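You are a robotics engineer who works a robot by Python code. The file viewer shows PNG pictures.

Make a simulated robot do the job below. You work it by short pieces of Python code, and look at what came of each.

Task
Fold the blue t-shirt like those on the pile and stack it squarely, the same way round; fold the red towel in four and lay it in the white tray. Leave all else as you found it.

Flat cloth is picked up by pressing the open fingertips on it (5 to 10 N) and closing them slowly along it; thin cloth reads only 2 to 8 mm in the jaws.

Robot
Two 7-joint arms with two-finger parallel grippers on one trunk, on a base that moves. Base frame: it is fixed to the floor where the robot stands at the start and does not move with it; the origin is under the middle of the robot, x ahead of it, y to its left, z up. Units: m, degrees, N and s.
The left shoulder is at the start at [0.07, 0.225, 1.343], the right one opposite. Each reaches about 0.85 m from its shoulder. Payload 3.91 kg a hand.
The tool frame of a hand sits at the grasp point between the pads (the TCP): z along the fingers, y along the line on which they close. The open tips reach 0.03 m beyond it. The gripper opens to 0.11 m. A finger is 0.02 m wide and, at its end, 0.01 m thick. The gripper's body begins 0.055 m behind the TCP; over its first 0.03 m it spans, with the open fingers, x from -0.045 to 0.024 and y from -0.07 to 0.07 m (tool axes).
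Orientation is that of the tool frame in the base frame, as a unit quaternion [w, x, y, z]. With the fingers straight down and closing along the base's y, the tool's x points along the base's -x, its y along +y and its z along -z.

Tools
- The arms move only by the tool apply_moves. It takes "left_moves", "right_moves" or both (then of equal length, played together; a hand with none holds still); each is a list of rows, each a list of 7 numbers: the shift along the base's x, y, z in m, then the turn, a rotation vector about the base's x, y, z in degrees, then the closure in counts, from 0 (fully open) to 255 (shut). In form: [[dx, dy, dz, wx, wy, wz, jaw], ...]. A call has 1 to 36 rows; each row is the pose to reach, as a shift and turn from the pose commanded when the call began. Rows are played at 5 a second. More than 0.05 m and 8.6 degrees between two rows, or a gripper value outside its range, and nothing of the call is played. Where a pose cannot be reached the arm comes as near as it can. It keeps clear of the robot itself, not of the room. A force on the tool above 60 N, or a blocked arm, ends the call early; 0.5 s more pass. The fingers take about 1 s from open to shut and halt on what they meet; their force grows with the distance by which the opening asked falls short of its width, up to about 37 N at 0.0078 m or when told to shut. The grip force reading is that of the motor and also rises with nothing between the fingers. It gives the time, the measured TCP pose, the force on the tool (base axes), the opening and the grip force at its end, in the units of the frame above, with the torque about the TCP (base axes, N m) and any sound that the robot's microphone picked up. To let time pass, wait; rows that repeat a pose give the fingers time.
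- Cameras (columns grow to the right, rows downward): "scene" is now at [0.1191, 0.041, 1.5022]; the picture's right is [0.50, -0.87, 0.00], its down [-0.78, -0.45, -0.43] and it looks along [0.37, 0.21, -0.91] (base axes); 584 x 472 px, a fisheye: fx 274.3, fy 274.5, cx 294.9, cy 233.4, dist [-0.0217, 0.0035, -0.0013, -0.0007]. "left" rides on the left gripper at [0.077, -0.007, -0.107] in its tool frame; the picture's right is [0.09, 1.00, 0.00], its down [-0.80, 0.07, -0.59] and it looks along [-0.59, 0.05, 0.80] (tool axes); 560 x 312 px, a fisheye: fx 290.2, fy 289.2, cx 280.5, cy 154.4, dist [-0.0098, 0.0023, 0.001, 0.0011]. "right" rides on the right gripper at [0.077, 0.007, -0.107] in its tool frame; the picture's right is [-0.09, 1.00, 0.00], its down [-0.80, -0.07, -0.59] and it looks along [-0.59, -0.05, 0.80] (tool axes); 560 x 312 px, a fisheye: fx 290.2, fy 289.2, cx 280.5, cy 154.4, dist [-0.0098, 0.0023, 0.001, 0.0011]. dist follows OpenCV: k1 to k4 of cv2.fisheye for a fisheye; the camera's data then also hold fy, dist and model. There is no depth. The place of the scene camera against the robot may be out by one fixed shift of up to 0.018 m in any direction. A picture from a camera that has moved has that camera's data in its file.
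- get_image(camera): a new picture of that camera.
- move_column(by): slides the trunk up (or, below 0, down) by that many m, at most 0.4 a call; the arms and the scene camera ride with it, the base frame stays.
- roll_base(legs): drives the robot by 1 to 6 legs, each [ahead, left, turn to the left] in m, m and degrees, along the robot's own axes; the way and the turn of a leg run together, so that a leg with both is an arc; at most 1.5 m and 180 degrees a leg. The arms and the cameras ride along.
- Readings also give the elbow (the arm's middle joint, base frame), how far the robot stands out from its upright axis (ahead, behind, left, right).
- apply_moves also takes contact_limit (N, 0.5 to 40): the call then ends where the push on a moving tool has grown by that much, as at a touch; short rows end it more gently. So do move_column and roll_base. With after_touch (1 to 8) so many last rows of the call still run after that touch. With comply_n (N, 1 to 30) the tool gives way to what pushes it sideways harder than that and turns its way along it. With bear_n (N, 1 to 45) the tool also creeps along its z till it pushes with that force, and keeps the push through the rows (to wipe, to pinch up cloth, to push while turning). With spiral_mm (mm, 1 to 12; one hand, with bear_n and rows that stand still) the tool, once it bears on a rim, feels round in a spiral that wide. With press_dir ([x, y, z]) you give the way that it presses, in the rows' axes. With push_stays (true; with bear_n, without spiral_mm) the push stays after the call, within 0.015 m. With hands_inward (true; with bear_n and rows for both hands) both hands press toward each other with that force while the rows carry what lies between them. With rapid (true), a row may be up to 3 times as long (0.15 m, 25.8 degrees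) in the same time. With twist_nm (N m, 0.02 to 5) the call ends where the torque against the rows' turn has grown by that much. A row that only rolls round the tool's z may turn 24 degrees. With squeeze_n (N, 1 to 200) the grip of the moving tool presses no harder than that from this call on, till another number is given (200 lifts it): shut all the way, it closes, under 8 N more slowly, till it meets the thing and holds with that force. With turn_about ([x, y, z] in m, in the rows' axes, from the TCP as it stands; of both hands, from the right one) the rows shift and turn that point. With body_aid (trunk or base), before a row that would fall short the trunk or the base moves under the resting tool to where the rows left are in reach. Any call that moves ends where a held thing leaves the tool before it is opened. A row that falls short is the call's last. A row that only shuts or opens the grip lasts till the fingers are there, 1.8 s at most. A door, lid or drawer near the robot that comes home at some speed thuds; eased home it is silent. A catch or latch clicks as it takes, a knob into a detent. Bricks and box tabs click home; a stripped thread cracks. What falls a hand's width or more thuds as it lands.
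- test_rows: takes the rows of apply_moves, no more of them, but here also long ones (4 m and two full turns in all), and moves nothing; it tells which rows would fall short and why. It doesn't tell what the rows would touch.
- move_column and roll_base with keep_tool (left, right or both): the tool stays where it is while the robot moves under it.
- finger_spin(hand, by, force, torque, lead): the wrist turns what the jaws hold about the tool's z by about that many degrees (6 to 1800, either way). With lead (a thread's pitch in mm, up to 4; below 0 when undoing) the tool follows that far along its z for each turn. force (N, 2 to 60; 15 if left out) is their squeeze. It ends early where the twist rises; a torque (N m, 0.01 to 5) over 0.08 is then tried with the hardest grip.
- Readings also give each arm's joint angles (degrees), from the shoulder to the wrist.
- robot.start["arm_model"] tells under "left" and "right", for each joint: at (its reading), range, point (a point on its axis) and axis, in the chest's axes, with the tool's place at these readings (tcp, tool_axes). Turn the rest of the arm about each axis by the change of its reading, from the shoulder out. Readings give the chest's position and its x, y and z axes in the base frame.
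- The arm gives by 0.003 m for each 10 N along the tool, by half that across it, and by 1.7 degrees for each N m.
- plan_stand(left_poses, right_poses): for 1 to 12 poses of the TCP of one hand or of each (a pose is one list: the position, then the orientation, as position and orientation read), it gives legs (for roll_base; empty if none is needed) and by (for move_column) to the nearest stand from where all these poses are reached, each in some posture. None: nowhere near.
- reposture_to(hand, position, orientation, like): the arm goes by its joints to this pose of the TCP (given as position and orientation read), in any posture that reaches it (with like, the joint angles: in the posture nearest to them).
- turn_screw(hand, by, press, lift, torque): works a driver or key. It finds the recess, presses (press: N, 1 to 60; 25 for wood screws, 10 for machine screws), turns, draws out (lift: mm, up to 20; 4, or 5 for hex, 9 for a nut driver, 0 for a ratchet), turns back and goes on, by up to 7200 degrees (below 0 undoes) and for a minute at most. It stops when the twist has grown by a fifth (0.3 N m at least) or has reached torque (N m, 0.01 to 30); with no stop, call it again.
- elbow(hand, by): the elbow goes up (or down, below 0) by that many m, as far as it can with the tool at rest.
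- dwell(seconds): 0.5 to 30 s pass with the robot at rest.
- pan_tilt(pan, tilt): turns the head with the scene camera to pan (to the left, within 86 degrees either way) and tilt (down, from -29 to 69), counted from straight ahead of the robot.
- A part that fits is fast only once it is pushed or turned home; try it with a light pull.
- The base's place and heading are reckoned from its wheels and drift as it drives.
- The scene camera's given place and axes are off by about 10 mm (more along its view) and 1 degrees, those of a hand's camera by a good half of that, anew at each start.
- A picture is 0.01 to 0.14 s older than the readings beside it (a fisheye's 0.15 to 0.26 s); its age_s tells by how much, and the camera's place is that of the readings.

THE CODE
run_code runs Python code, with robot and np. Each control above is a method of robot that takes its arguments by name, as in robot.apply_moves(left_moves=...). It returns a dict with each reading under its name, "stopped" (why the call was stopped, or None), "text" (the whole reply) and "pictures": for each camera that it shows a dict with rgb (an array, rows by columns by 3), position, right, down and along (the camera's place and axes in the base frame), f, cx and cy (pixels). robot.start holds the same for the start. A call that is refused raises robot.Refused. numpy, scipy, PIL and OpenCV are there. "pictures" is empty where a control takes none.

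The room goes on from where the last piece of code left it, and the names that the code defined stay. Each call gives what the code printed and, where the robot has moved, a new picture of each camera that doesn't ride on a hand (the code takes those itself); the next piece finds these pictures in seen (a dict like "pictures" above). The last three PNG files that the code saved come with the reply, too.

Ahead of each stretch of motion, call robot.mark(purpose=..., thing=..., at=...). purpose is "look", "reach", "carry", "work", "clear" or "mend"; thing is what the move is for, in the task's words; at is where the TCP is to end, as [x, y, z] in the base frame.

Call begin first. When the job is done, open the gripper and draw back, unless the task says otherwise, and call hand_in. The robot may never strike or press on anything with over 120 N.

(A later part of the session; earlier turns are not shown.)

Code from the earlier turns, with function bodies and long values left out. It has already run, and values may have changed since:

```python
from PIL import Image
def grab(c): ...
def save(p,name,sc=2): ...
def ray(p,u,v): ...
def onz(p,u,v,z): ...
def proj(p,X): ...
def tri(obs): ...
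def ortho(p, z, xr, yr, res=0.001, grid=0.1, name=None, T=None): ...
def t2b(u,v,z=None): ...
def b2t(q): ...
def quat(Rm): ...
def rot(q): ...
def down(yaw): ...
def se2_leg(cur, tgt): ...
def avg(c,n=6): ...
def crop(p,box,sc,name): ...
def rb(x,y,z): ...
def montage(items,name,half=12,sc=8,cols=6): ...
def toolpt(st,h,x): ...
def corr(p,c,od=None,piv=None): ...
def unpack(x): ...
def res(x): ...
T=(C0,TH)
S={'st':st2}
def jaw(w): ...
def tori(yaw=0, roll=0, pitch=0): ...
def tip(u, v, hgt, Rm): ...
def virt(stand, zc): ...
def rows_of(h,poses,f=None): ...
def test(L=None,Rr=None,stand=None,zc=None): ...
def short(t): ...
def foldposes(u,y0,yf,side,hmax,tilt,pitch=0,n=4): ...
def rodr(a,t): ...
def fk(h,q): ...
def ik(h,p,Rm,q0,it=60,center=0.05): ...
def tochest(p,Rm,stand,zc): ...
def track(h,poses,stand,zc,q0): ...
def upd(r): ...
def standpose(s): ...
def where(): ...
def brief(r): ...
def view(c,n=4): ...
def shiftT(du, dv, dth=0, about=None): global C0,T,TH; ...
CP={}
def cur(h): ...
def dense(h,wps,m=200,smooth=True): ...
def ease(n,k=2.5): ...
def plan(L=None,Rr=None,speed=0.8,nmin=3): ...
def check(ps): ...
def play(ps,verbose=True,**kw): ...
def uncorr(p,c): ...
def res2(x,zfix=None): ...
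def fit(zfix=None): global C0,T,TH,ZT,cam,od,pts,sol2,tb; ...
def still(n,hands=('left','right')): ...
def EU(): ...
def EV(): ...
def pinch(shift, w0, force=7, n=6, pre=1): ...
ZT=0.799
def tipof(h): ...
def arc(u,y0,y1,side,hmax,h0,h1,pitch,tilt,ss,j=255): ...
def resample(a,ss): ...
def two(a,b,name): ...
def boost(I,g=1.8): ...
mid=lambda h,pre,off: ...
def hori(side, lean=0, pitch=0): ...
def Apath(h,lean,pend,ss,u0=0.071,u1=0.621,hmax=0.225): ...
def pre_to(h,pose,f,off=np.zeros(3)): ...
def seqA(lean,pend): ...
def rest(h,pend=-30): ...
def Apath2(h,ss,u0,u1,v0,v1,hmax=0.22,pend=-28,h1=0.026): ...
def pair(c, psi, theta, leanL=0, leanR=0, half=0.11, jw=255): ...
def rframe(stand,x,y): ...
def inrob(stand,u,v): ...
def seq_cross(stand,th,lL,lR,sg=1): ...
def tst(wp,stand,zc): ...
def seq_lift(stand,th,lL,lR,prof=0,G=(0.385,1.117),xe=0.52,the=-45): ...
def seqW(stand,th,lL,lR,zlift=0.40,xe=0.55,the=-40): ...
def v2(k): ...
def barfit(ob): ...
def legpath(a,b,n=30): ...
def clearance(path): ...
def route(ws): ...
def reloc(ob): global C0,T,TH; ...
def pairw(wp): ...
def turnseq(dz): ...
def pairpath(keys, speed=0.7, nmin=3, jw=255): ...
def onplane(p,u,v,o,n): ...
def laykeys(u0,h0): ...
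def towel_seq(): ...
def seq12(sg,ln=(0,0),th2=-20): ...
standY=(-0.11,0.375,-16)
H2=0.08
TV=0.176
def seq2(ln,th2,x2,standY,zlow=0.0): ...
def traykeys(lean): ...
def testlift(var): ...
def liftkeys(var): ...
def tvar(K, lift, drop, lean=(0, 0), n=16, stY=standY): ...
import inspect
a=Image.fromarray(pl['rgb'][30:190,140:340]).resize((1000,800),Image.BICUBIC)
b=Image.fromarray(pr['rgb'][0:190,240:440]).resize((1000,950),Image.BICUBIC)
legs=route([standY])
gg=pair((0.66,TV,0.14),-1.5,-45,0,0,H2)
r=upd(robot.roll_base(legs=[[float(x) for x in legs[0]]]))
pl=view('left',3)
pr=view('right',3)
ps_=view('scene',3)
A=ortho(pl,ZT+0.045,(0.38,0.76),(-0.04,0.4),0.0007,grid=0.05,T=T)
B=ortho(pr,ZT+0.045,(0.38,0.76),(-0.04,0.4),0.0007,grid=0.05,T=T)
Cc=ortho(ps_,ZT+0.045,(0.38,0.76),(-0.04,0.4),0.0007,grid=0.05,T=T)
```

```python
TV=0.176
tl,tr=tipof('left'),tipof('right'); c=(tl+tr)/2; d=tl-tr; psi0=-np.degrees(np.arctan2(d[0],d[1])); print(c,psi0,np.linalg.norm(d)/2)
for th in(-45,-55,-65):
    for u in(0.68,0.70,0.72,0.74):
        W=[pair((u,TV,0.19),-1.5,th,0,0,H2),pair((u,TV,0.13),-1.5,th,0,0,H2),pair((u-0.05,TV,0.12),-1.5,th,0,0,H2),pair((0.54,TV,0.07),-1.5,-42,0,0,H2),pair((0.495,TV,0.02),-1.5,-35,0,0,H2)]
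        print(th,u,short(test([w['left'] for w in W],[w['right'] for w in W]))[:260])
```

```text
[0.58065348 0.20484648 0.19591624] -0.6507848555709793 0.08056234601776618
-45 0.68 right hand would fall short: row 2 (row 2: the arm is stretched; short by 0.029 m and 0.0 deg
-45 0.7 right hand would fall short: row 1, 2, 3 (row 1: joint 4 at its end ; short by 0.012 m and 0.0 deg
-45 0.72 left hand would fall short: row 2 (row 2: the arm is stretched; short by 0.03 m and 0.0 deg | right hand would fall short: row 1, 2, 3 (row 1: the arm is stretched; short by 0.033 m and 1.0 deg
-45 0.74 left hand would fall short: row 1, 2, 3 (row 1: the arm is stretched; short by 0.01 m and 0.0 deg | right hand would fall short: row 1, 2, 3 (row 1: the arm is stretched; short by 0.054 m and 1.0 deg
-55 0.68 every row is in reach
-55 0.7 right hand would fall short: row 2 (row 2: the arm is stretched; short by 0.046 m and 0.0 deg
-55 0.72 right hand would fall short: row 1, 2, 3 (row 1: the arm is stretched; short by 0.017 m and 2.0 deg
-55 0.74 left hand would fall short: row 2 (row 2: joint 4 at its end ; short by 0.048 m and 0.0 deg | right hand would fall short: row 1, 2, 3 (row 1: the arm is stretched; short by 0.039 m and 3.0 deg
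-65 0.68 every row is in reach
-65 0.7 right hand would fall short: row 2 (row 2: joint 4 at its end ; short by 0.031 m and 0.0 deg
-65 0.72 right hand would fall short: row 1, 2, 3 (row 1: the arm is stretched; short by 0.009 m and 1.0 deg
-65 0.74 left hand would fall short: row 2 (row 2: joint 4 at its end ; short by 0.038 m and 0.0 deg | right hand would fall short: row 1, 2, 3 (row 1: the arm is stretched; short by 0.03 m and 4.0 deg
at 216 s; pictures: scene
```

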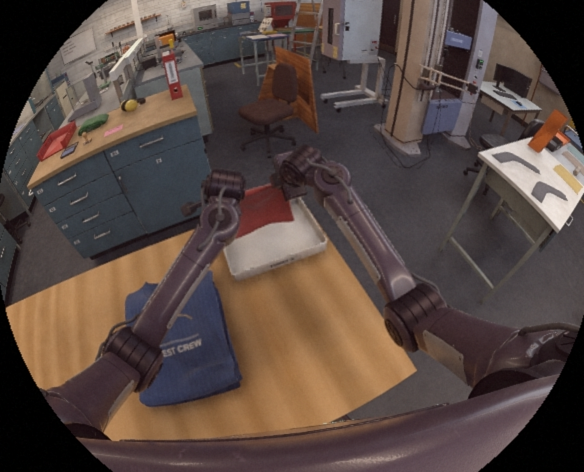

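```python
k0=(c[0],c[1],c[2],psi0,-42,0,0,0.0805)
K1=[k0,(0.65,0.183,0.192,-1.3,-51,0,0,0.0803),(0.676,TV,0.165,-1.5,-56,0,0,H2),(0.678,TV,0.135,-1.5,-57,0,0,H2)]
p1=pairpath(K1,0.5); t=check(p1); print(len(p1['left']),t)
if t.startswith('every'):
    robot.mark(purpose='carry',thing='red towel',at=[float(x) for x in p1['left'][-1][0]])
    r=play(p1)
    pl=view('left',2); pr=view('right',2); ps_=view('scene',2)
    Image.fromarray(np.vstack([pl['rgb'],pr['rgb']])).resize((1120,1248),Image.LANCZOS).save('h.png')
    Image.fromarray(np.clip(ps_['rgb'][130:300,170:370]*1.3,0,255).astype(np.uint8)).resize((1000,850),Image.BICUBIC).save('s.png')
```

```text
9 every row is in reach
t 218.6 stopped None base [ -0.111   0.374 -16.164]
  left tip uvh [0.6793 0.2558 0.1349] F [2.4, -1.1, -0.5] open 0.0071 grip 27.5 q [44.5, -1.4, -44.3, 43.7, 24.5, -42.3, -53.3]
  right tip uvh [0.6781 0.0956 0.1335] F [-1.2, -1.3, -0.2] open 0.0075 grip 30.5 q [53.4, -4.9, -26.2, 25.1, -5.8, -19.2, -70.4]
   ["left joints allow a turn about the tool's z of: [250.0, -70.0]", "right joints allow a turn about the tool's z of: [100.0, -220.0]"]
at 219 s; pictures: scene, h.png, s.png
```

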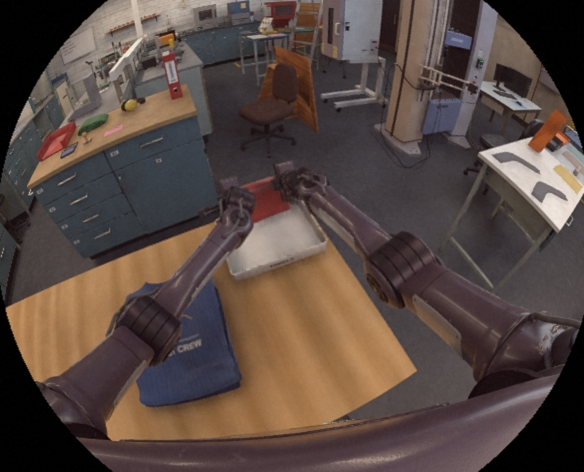

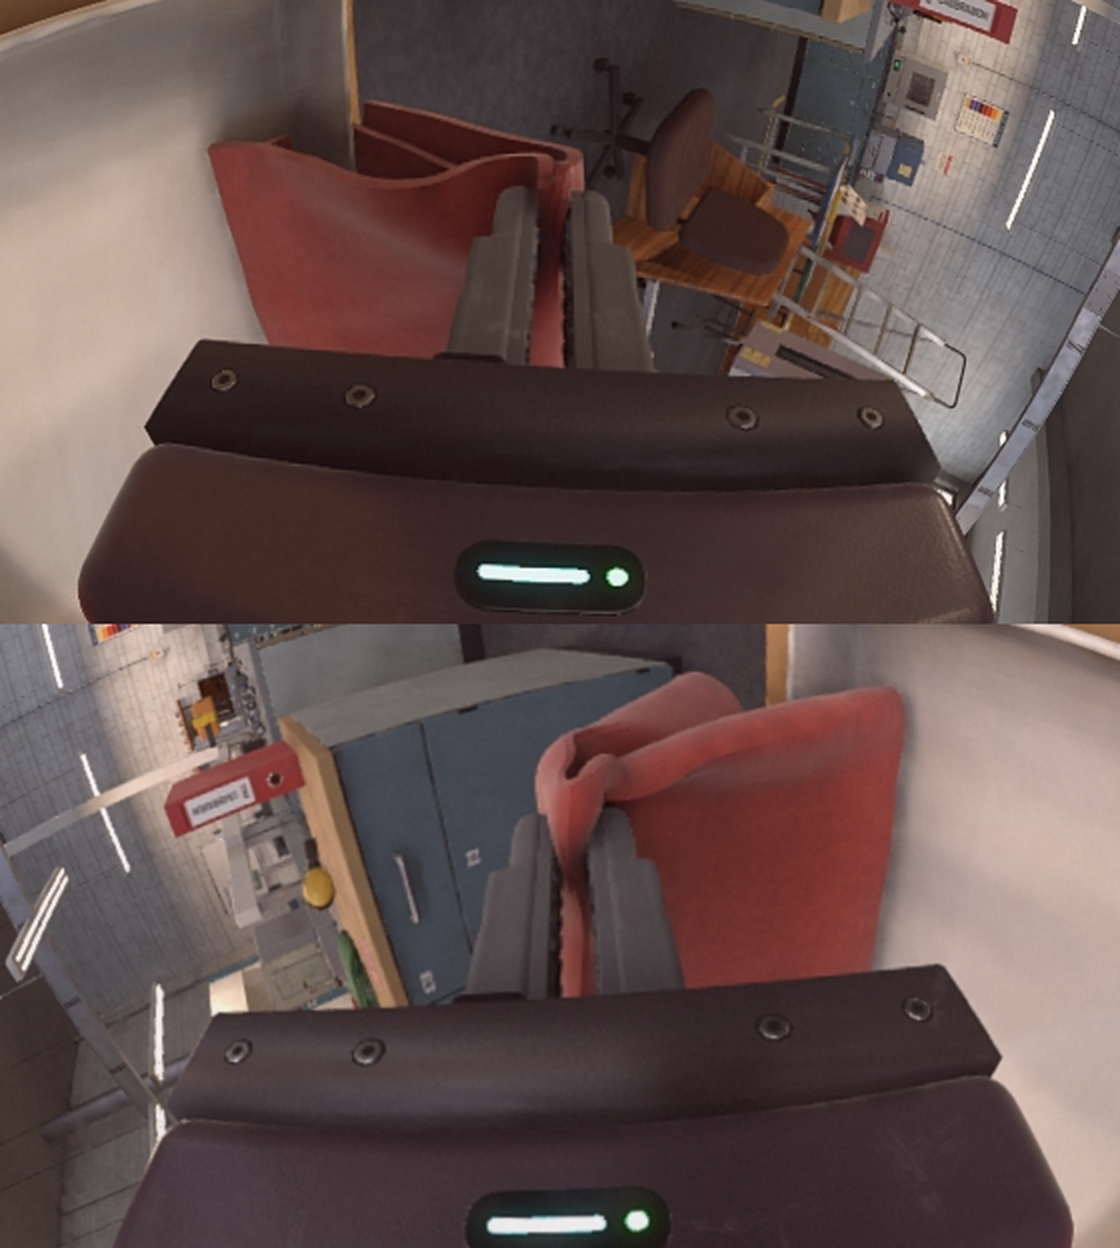

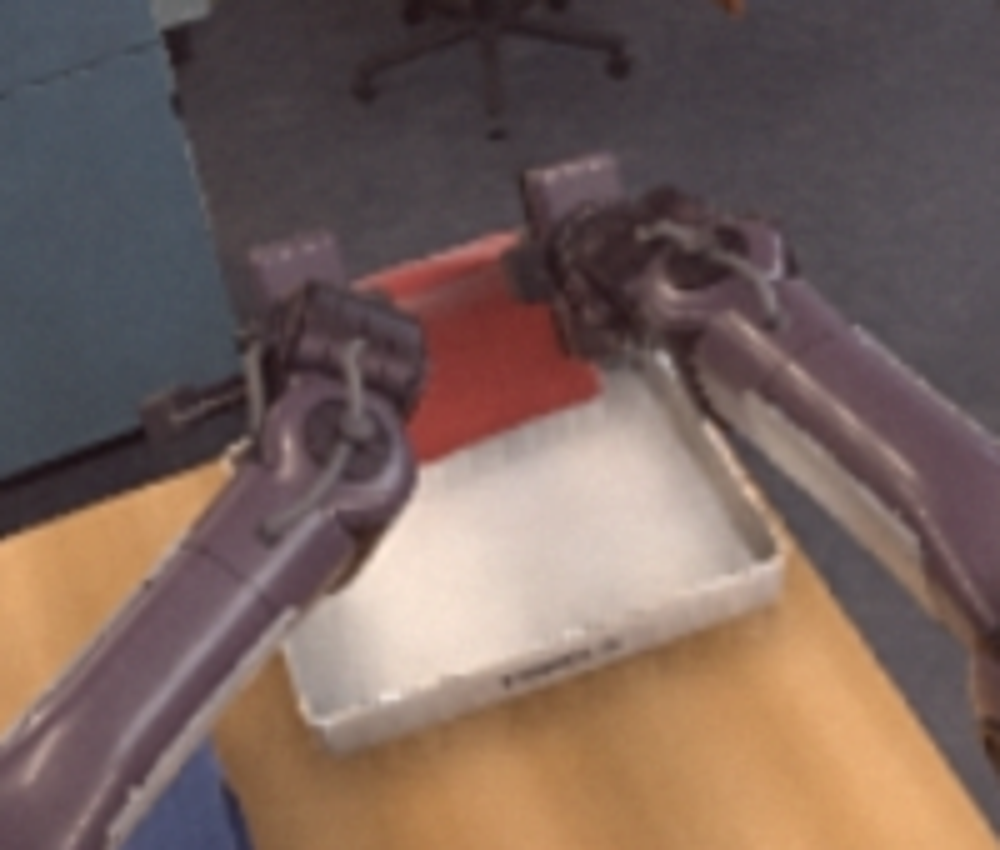

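```python
X=tri([(pr,450.5,35),(ps_,290,208.4)]); print(X[1]); X=X[0]; print(b2t(X),X[2]-ZT)
for z in(0.004,0.012):
    print(z,[np.round(b2t(onz(p,a,b,ZT+z)),3) for p,a,b in[(pl,105,73.5),(pl,145,68),(pl,133,168),(pr,450.5,35),(pr,438,168)]])
A=ortho(pl,ZT+0.004,(0.5,0.76),(-0.0,0.36),0.0005,grid=0.05,T=T); B=ortho(pr,ZT+0.004,(0.5,0.76),(-0.0,0.36),0.0005,grid=0.05,T=T)
Image.fromarray(np.hstack([np.array(A),np.array(B)])).save('o.png')
```

```text
[array([-3.3,  1.8]), array([0.7, 0.5])]
[0.6503075 0.0674102] 0.0119633084726386
0.004 [array([0.642, 0.258]), array([0.679, 0.249]), array([0.645, 0.162]), array([0.651, 0.067]), array([0.641, 0.183])]
0.012 [array([0.639, 0.261]), array([0.675, 0.252]), array([0.642, 0.169]), array([0.648, 0.065]), array([0.638, 0.177])]
at 219 s; pictures: o.png
```

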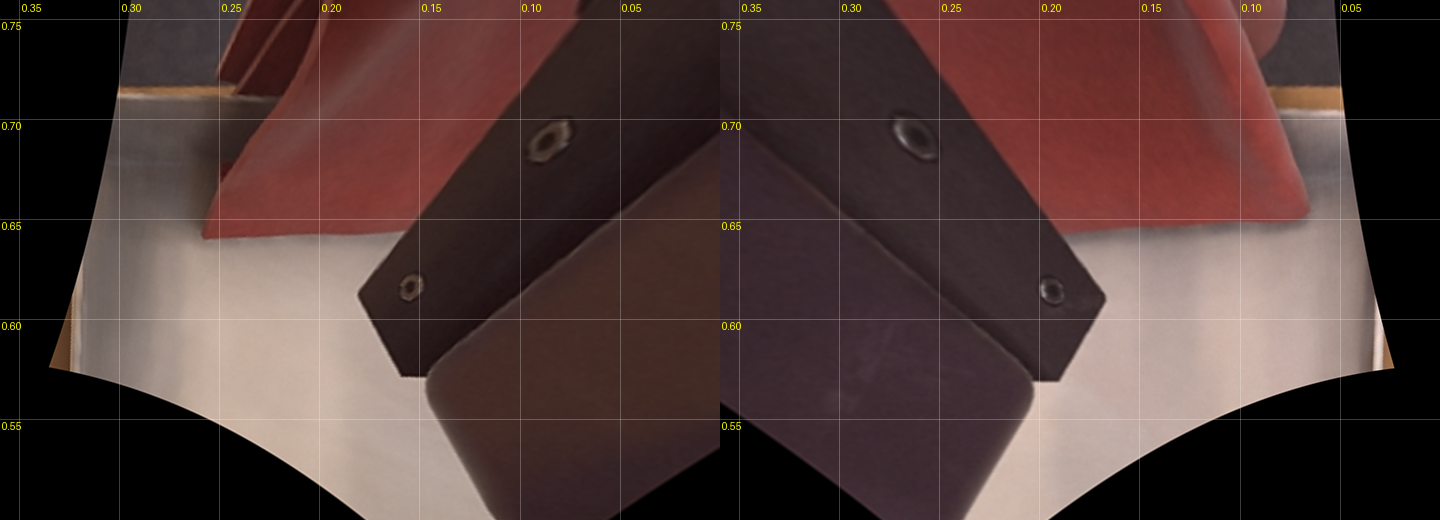

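```python
K2=[K1[-1],(0.63,TV,0.139,-1.5,-54,0,0,H2),(0.58,TV,0.129,-1.5,-50,0,0,H2),(0.538,TV,0.10,-1.5,-44,0,0,H2),(0.514,TV,0.062,-1.5,-38,0,0,H2),(0.507,TV,0.026,-1.5,-35,0,0,H2)]
p2=pairpath(K2,0.33); t=check(p2); print(len(p2['left']),t)
if t.startswith('every'):
    robot.mark(purpose='carry',thing='red towel',at=[float(x) for x in p2['left'][-1][0]])
    r=play(p2)
    pl=view('left',3); pr=view('right',3); ps_=view('scene',3)
    Image.fromarray(np.vstack([pl['rgb'],pr['rgb']])).resize((1120,1248),Image.LANCZOS).save('h.png')
    Image.fromarray(np.clip(ps_['rgb'][150:320,170:370]*1.3,0,255).astype(np.uint8)).resize((1000,850),Image.BICUBIC).save('s.png')
```

```text
17 every row is in reach
t 222.6 stopped None base [ -0.111   0.374 -16.164]
  left tip uvh [0.5082 0.256  0.0275] F [0.8, -0.5, 1.7] open 0.007 grip 26.8 q [23.8, 0.1, -42.4, 66.2, 27.6, -61.1, -59.5]
  right tip uvh [0.5035 0.0959 0.0268] F [-3.0, 0.4, 2.5] open 0.0071 grip 29.5 q [24.4, 7.2, -23.8, 65.8, -15.4, -49.0, -65.3]
   ["left joints allow a turn about the tool's z of: [270.0, -30.0]", "right joints allow a turn about the tool's z of: [50.0, -220.0]"]
at 223 s; pictures: scene, h.png, s.png
```

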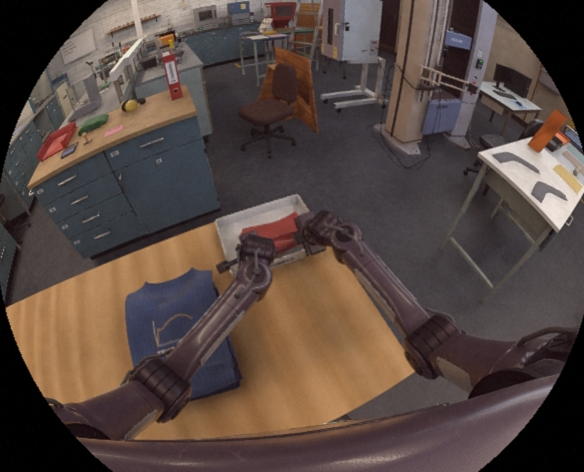

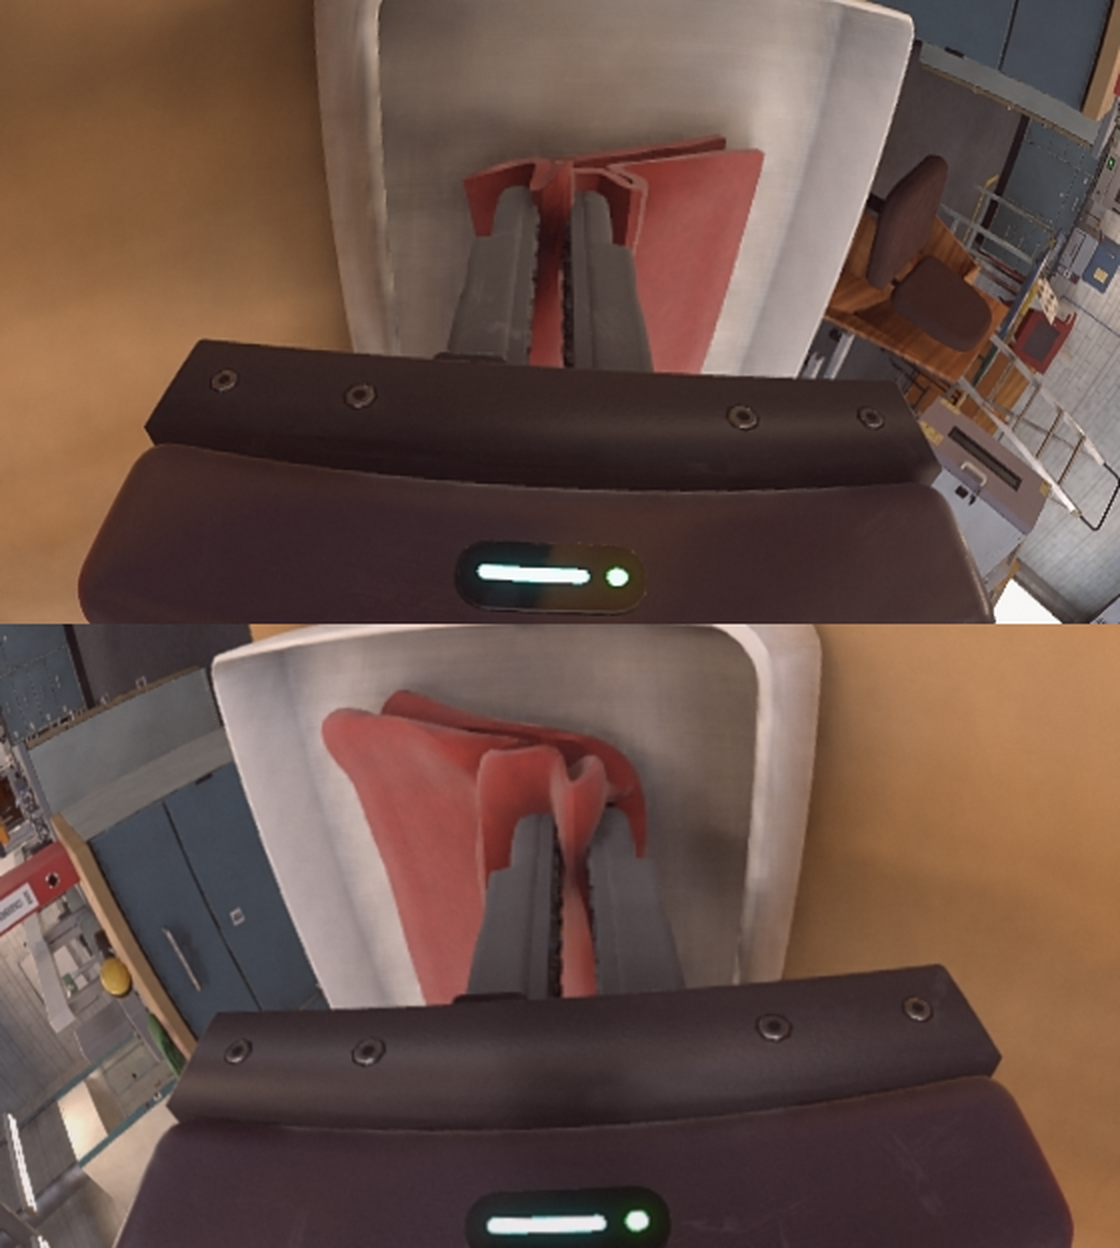

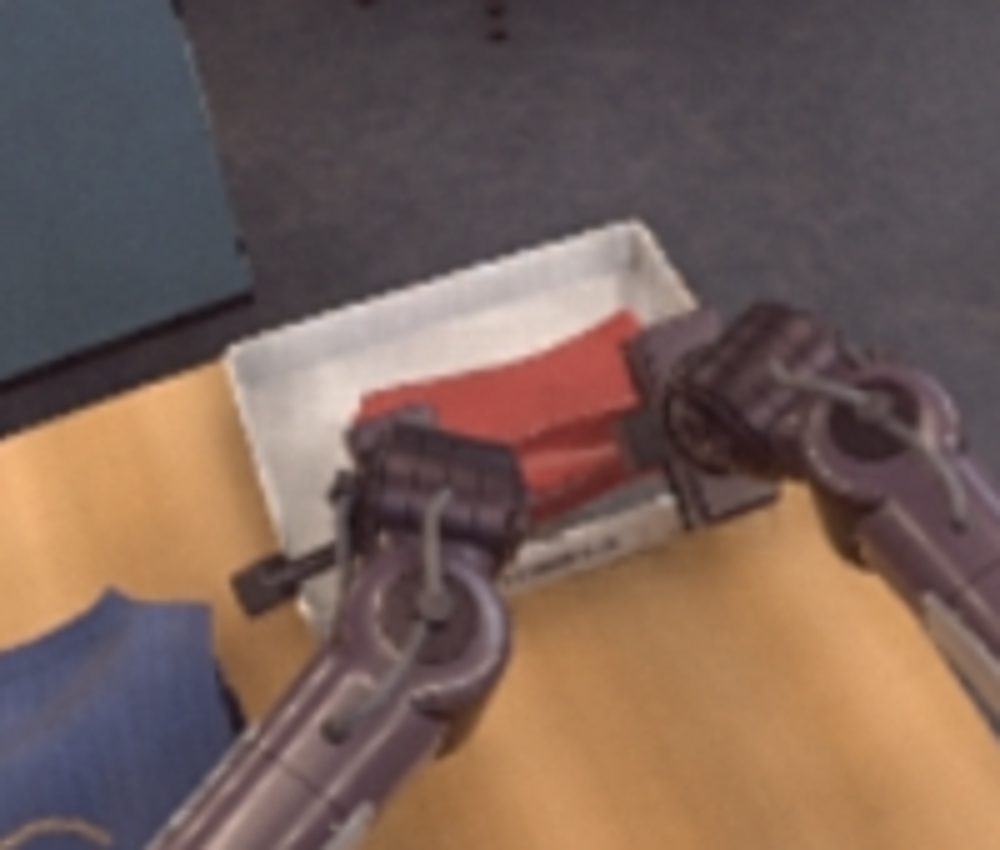

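```python
pl=view('left',8); pr=view('right',8); ps_=view('scene',6)
a=Image.fromarray(pl['rgb'][50:190,215:395]).resize((1260,980),Image.BICUBIC); b=Image.fromarray(pr['rgb'][20:190,150:340]).resize((1140,1020),Image.BICUBIC)
Image.fromarray(np.clip(np.array(a)*1.7,0,255).astype(np.uint8)).save('z.png')
Image.fromarray(np.clip(np.array(b)*1.6,0,255).astype(np.uint8)).save('z2.png')
A=ortho(pl,ZT+0.01,(0.42,0.72),(-0.0,0.36),0.0006,grid=0.05,T=T); B=ortho(pr,ZT+0.01,(0.42,0.72),(-0.0,0.36),0.0006,grid=0.05,T=T); Cc=ortho(ps_,ZT+0.01,(0.42,0.72),(-0.0,0.36),0.0006,grid=0.05,T=T)
Image.fromarray(np.hstack([np.array(A),np.array(B),np.array(Cc)])).save('o.png')
```

```text
at 223 s; pictures: z.png, z2.png, o.png
```

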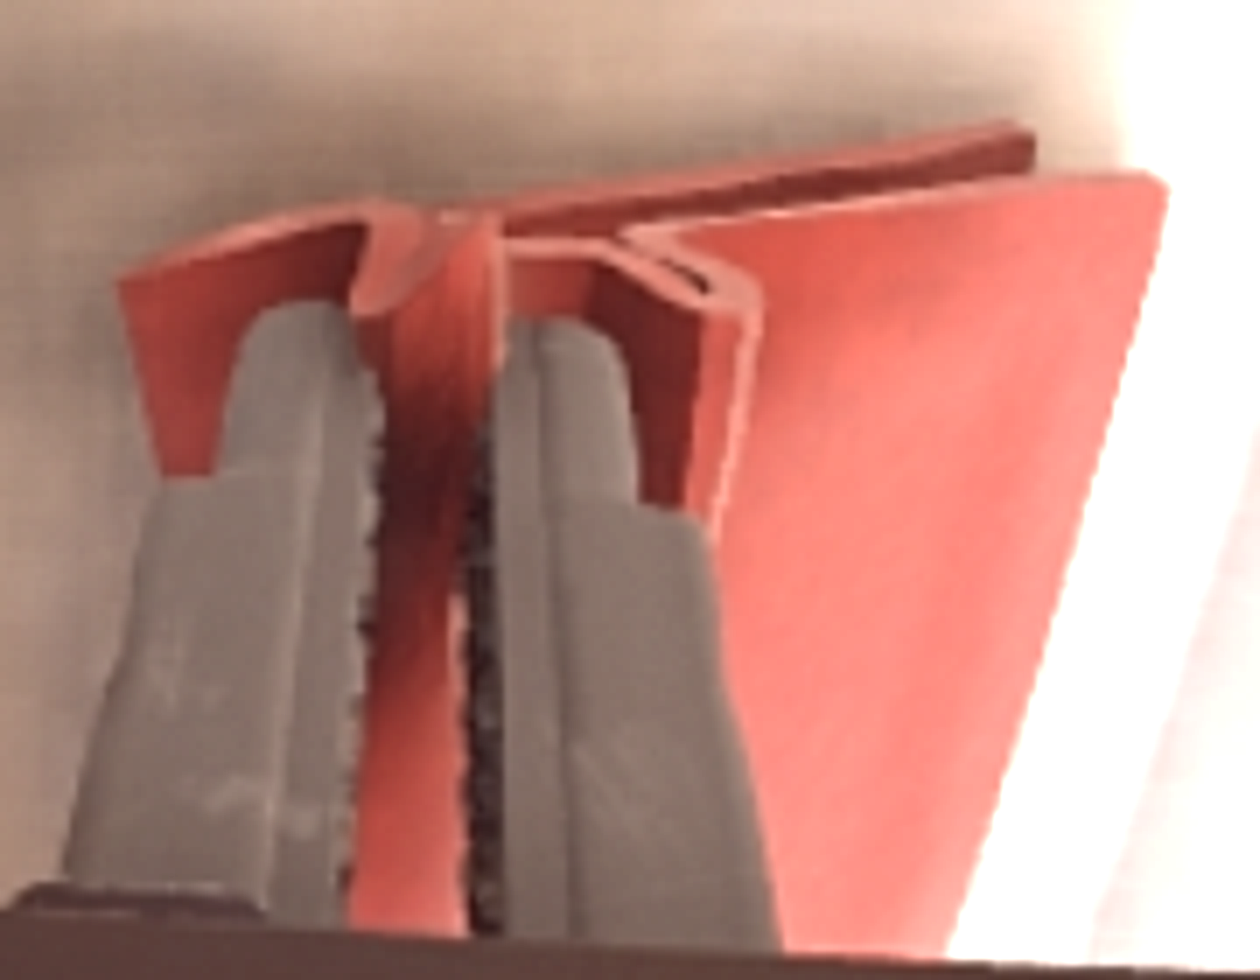

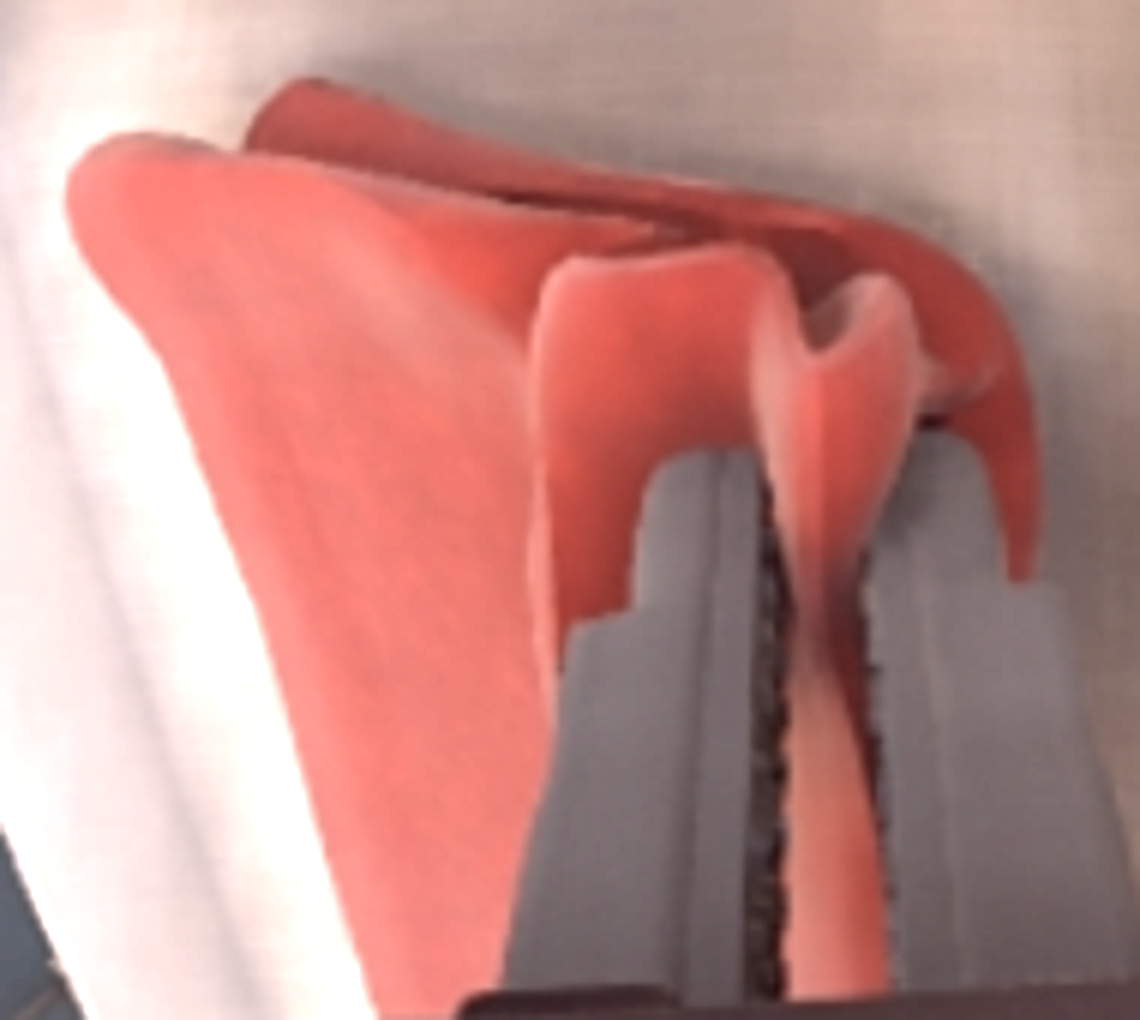

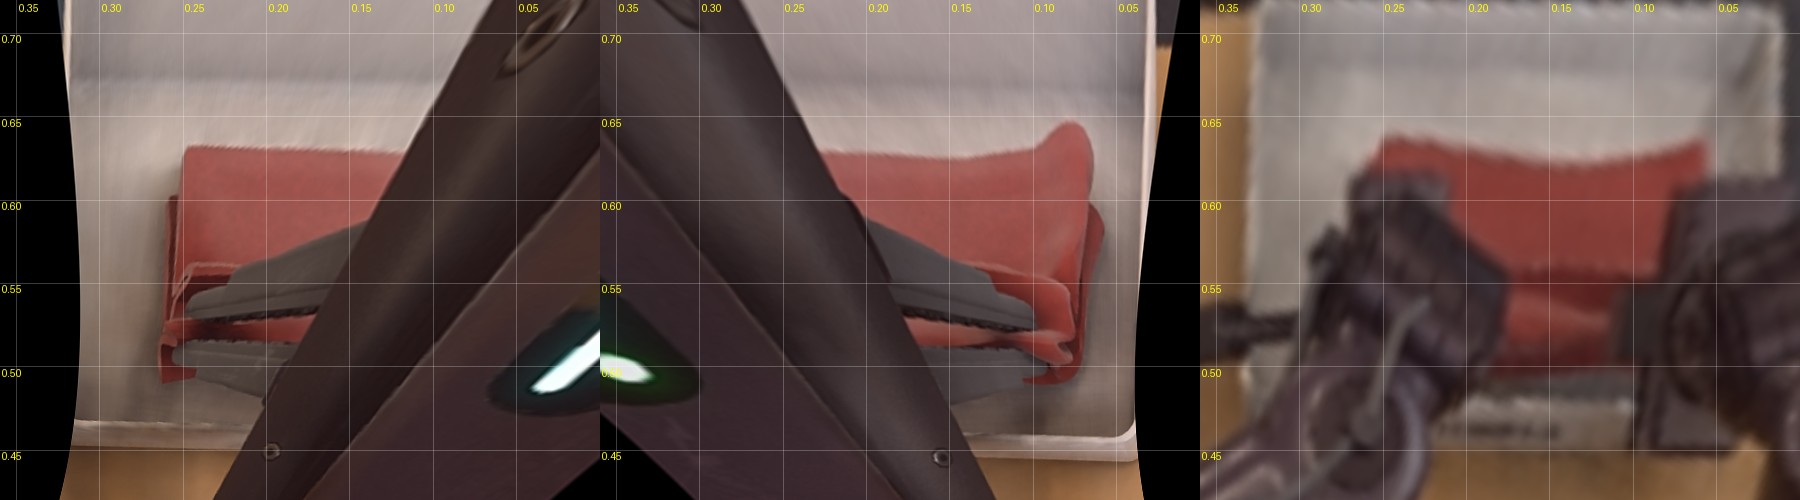

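```python
K3=[K2[-1],(0.543,TV,0.085,-1.5,-41,0,0,H2),(0.592,TV,0.155,-1.5,-48,0,0,H2),(0.64,TV,0.195,-1.5,-53,0,0,H2),(0.676,TV,0.178,-1.5,-56,0,0,H2),(0.679,TV,0.142,-1.5,-57,0,0,H2)]
p3=pairpath(K3,0.5); t=check(p3); print(len(p3['left']),t)
if t.startswith('every'):
    robot.mark(purpose='mend',thing='red towel',at=[float(x) for x in p3['left'][-1][0]])
    r=play(p3)
    pl=view('left',2); pr=view('right',2); ps_=view('scene',2)
    Image.fromarray(np.vstack([pl['rgb'],pr['rgb']])).resize((1120,1248),Image.LANCZOS).save('h.png')
    A=ortho(pl,ZT+0.008,(0.5,0.76),(-0.0,0.36),0.0005,grid=0.05,T=T); B=ortho(pr,ZT+0.008,(0.5,0.76),(-0.0,0.36),0.0005,grid=0.05,T=T)
    Image.fromarray(np.hstack([np.array(A),np.array(B)])).save('o.png')
```

```text
16 every row is in reach
t 226.9 stopped None base [ -0.111   0.374 -16.164]
  left tip uvh [0.6803 0.2559 0.1426] F [1.1, 0.8, 0.1] open 0.0068 grip 26.5 q [44.6, -1.5, -43.8, 44.5, 25.4, -43.1, -54.7]
  right tip uvh [0.6758 0.0956 0.1423] F [-1.4, -0.8, 0.7] open 0.007 grip 29.0 q [51.5, -3.5, -26.4, 30.3, -6.6, -22.0, -69.6]
   ["left joints allow a turn about the tool's z of: [250.0, -60.0]", "right joints allow a turn about the tool's z of: [80.0, -220.0]"]
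at 227 s; pictures: scene, h.png, o.png
```

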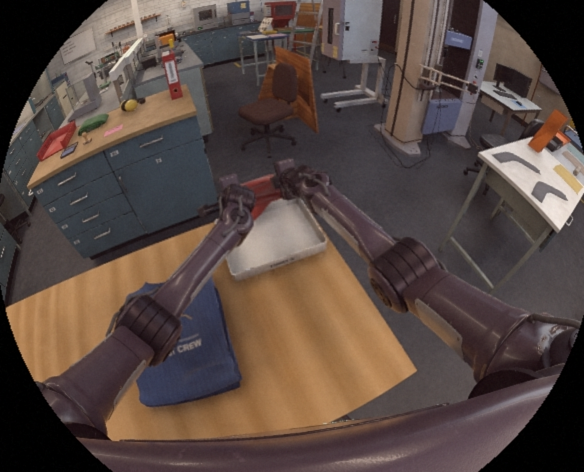

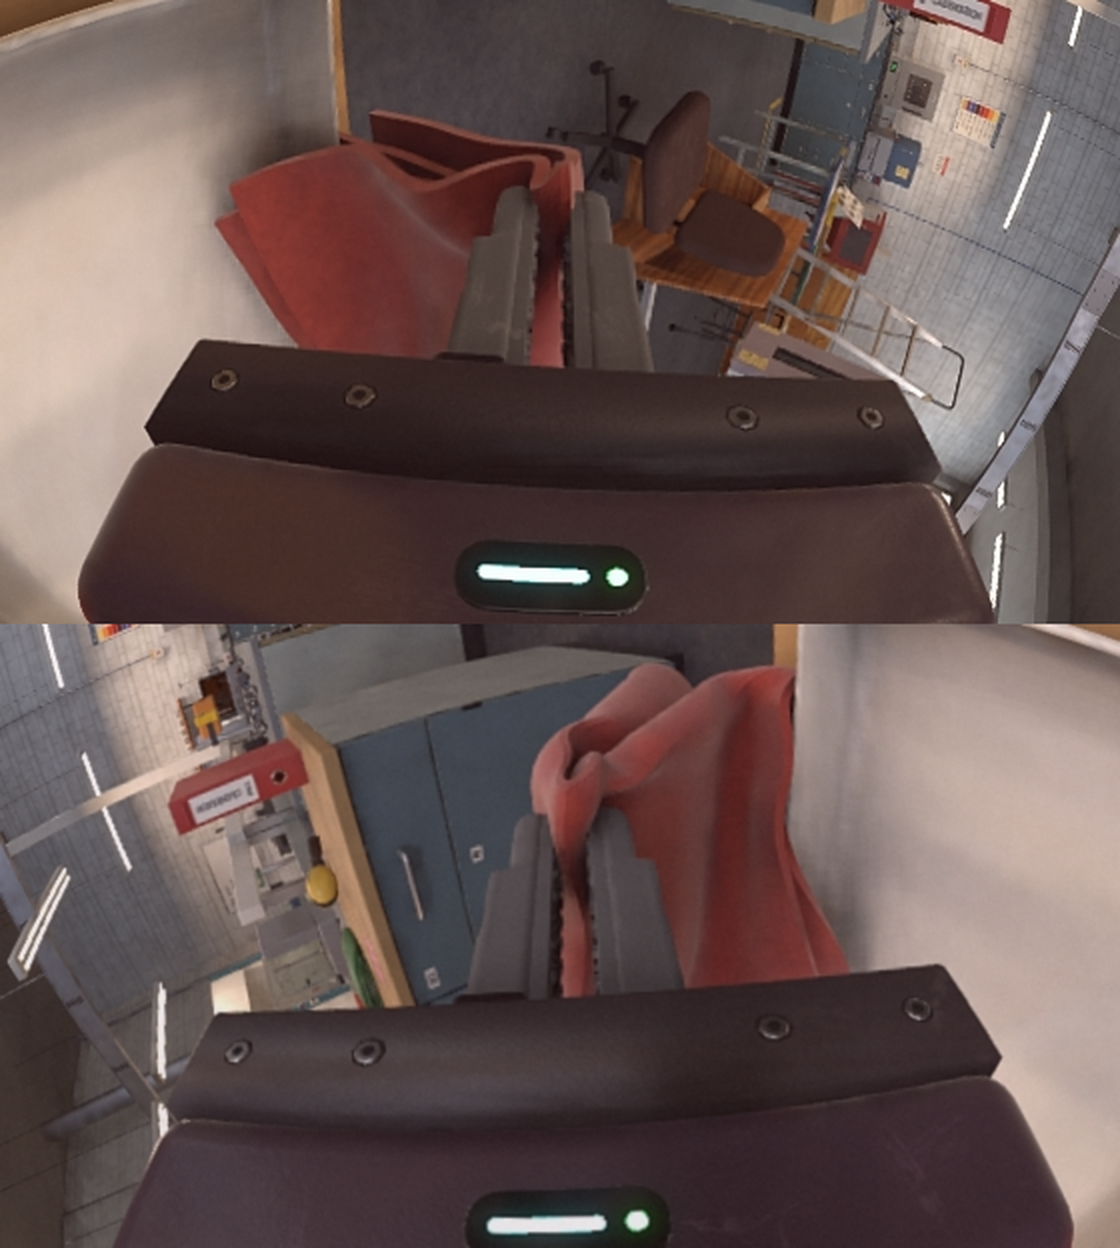

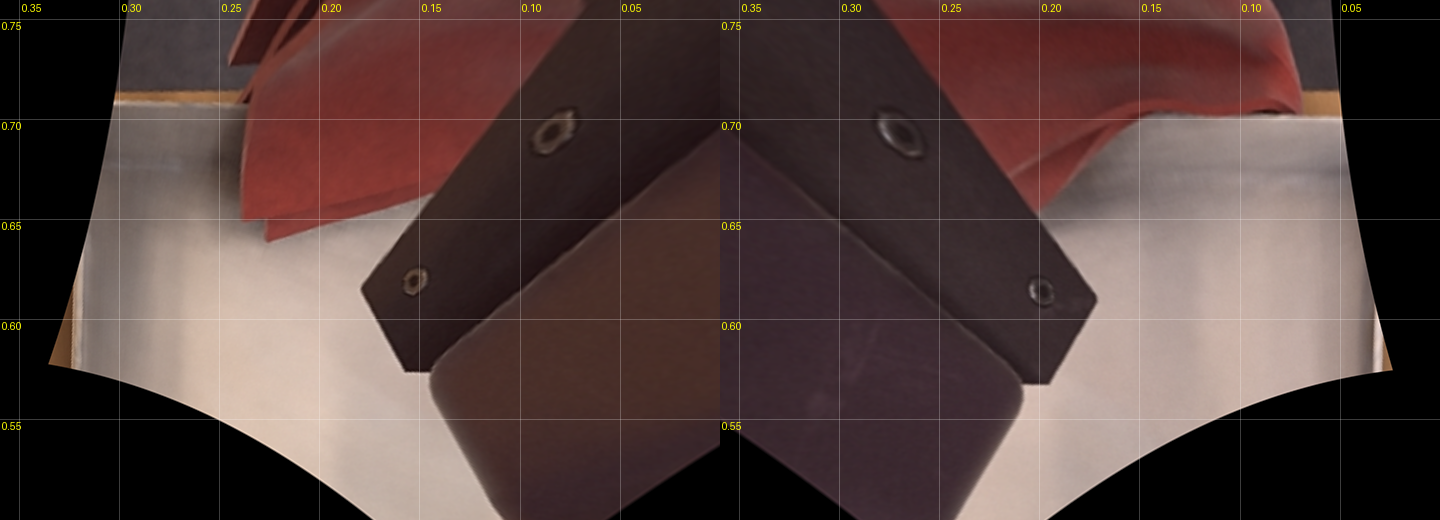

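```python
K4=[K3[-1],(0.655,TV,0.141,-1.5,-56,0,0,H2),(0.632,TV,0.134,-1.5,-54,0,0,H2)]
p4=pairpath(K4,0.3); t=check(p4); print(len(p4['left']),t)
if t.startswith('every'):
    robot.mark(purpose='carry',thing='red towel',at=[float(x) for x in pair((0.503,TV,0.029),-1.5,-37,0,0,H2)['left'][0]])
    r=play(p4)
    pl=view('left',2); pr=view('right',2); ps_=view('scene',2)
    Image.fromarray(np.vstack([pl['rgb'],pr['rgb']])).resize((1120,1248),Image.LANCZOS).save('h.png')
    A=ortho(pl,ZT+0.008,(0.5,0.76),(-0.0,0.36),0.0005,grid=0.05,T=T); B=ortho(pr,ZT+0.008,(0.5,0.76),(-0.0,0.36),0.0005,grid=0.05,T=T)
    Image.fromarray(np.hstack([np.array(A),np.array(B)])).save('o.png')
```

```text
6 every row is in reach
t 229.4 stopped None base [ -0.111   0.374 -16.164]
  left tip uvh [0.6337 0.2566 0.1339] F [1.2, -0.3, -1.3] open 0.0068 grip 26.6 q [37.6, 1.9, -45.6, 58.0, 29.4, -50.4, -57.7]
  right tip uvh [0.6297 0.0961 0.1343] F [-1.6, -1.3, -1.4] open 0.0071 grip 29.5 q [39.0, 1.3, -24.3, 52.0, -7.6, -33.0, -70.6]
   ["left joints allow a turn about the tool's z of: [260.0, -50.0]", "right joints allow a turn about the tool's z of: [60.0, -220.0]"]
at 229 s; pictures: scene, h.png, o.png
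```

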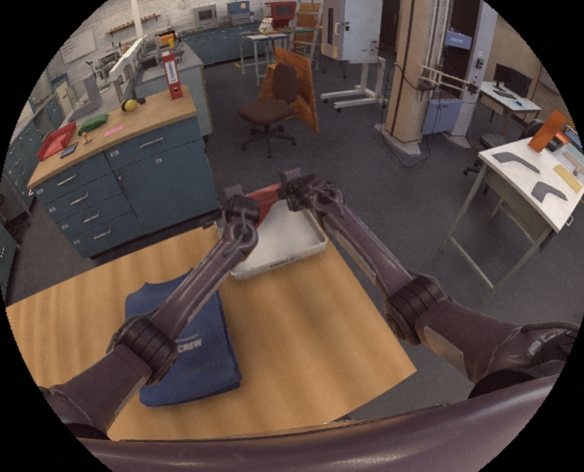

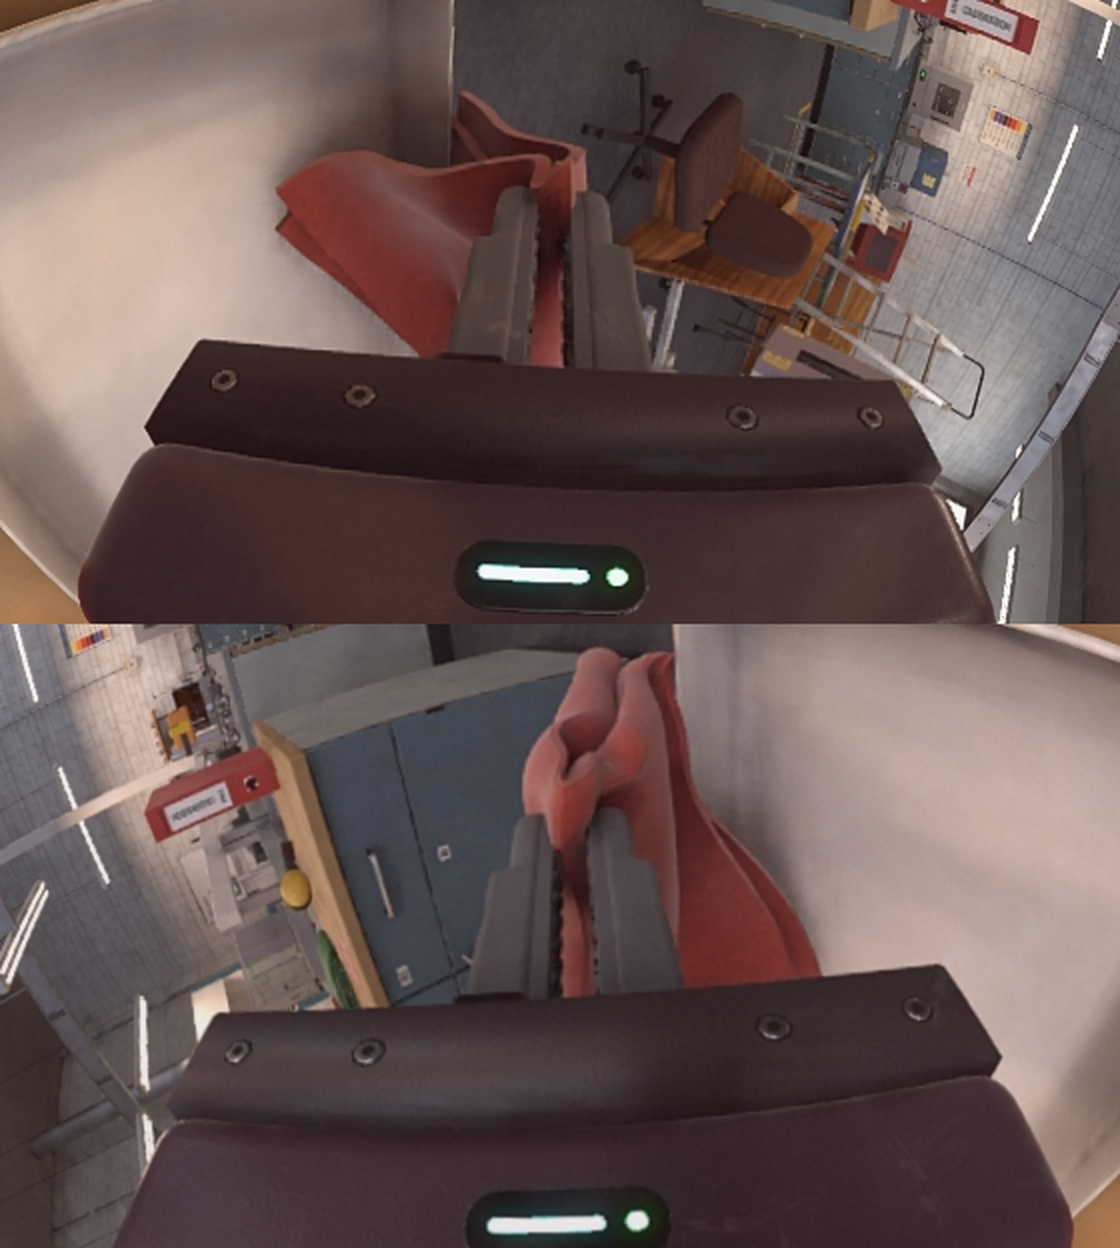

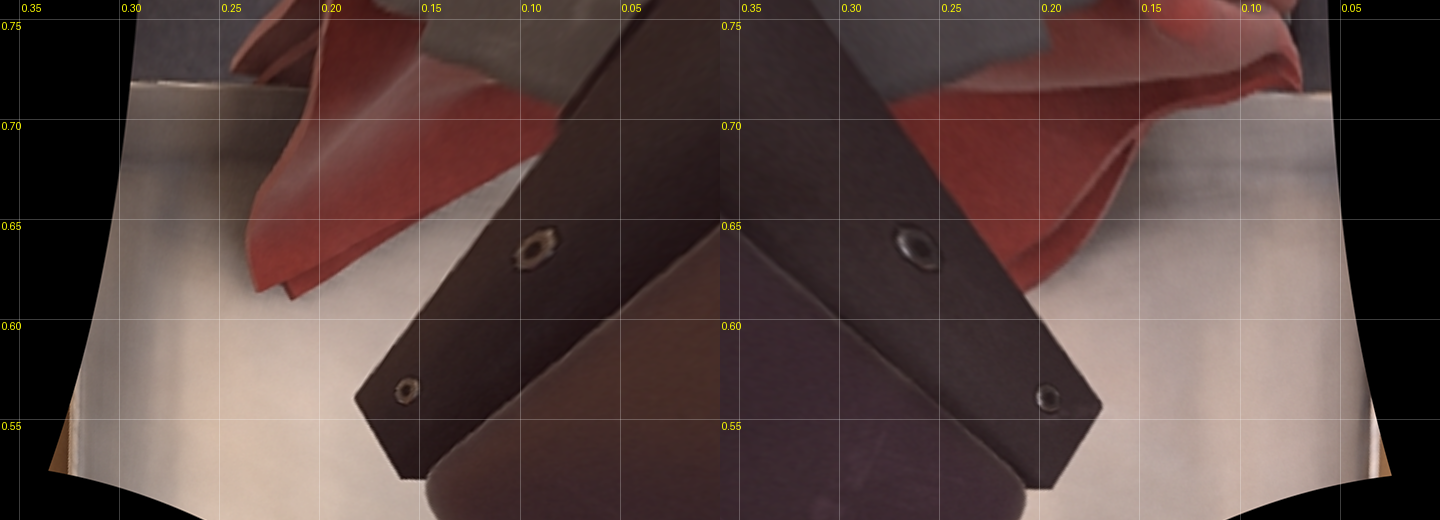

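```python
zc=S['st']['chest position'][2]; stand=tuple(where()); print(zc,stand)
for dz in(0,0.05,0.08,0.11):
  for u in (0.705,0.72,0.735):
    th=-62
    W=[pair((0.64,TV,0.19),-1.5,-56,0,0,H2),pair((u,TV,0.19),-1.5,th,0,0,H2),pair((u,TV,0.155),-1.5,th,0,0,H2),pair((0.63,TV,0.13),-1.5,-54,0,0,H2),pair((0.56,TV,0.065),-1.5,-45,0,0,H2),pair((0.50,TV,0.028),-1.5,-37,0,0,H2),pair((0.44,TV,0.15),-1.5,-30,0,0,H2)]
    print(dz,u,short(test([w['left'] for w in W],[w['right'] for w in W],stand,zc-dz))[:200])
print(S['st']['left_elbow'],S['st']['right_elbow'])
```

```text
1.3206 (np.float64(-0.111), np.float64(0.374), np.float64(-16.164))
0 0.705 right hand would fall short: row 3 (row 3: the arm is stretched; short by 0.018 m and 0.0 deg
0 0.72 right hand would fall short: row 2, 3 (row 2: the arm is stretched; short by 0.01 m and 1.0 deg
0 0.735 right hand would fall short: row 2, 3, 4 (row 2: the arm is stretched; short by 0.025 m and 2.0 deg
0.05 0.705 every row is in reach
0.05 0.72 right hand would fall short: row 3 (row 3: the arm is stretched; short by 0.009 m and 0.0 deg
0.05 0.735 right hand would fall short: row 2, 3 (row 2: the arm is stretched; short by 0.009 m and 1.0 deg
0.08 0.705 every row is in reach
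0.08 0.72 every row is in reach
0.08 0.735 right hand would fall short: row 3 (row 3: the arm is stretched; short by 0.034 m and 0.0 deg
0.11 0.705 every row is in reach
0.11 0.72 every row is in reach
0.11 0.735 every row is in reach
[0.326, 0.626, 1.091] [0.346, 0.182, 1.099]
at 229 s; pictures: scene
```

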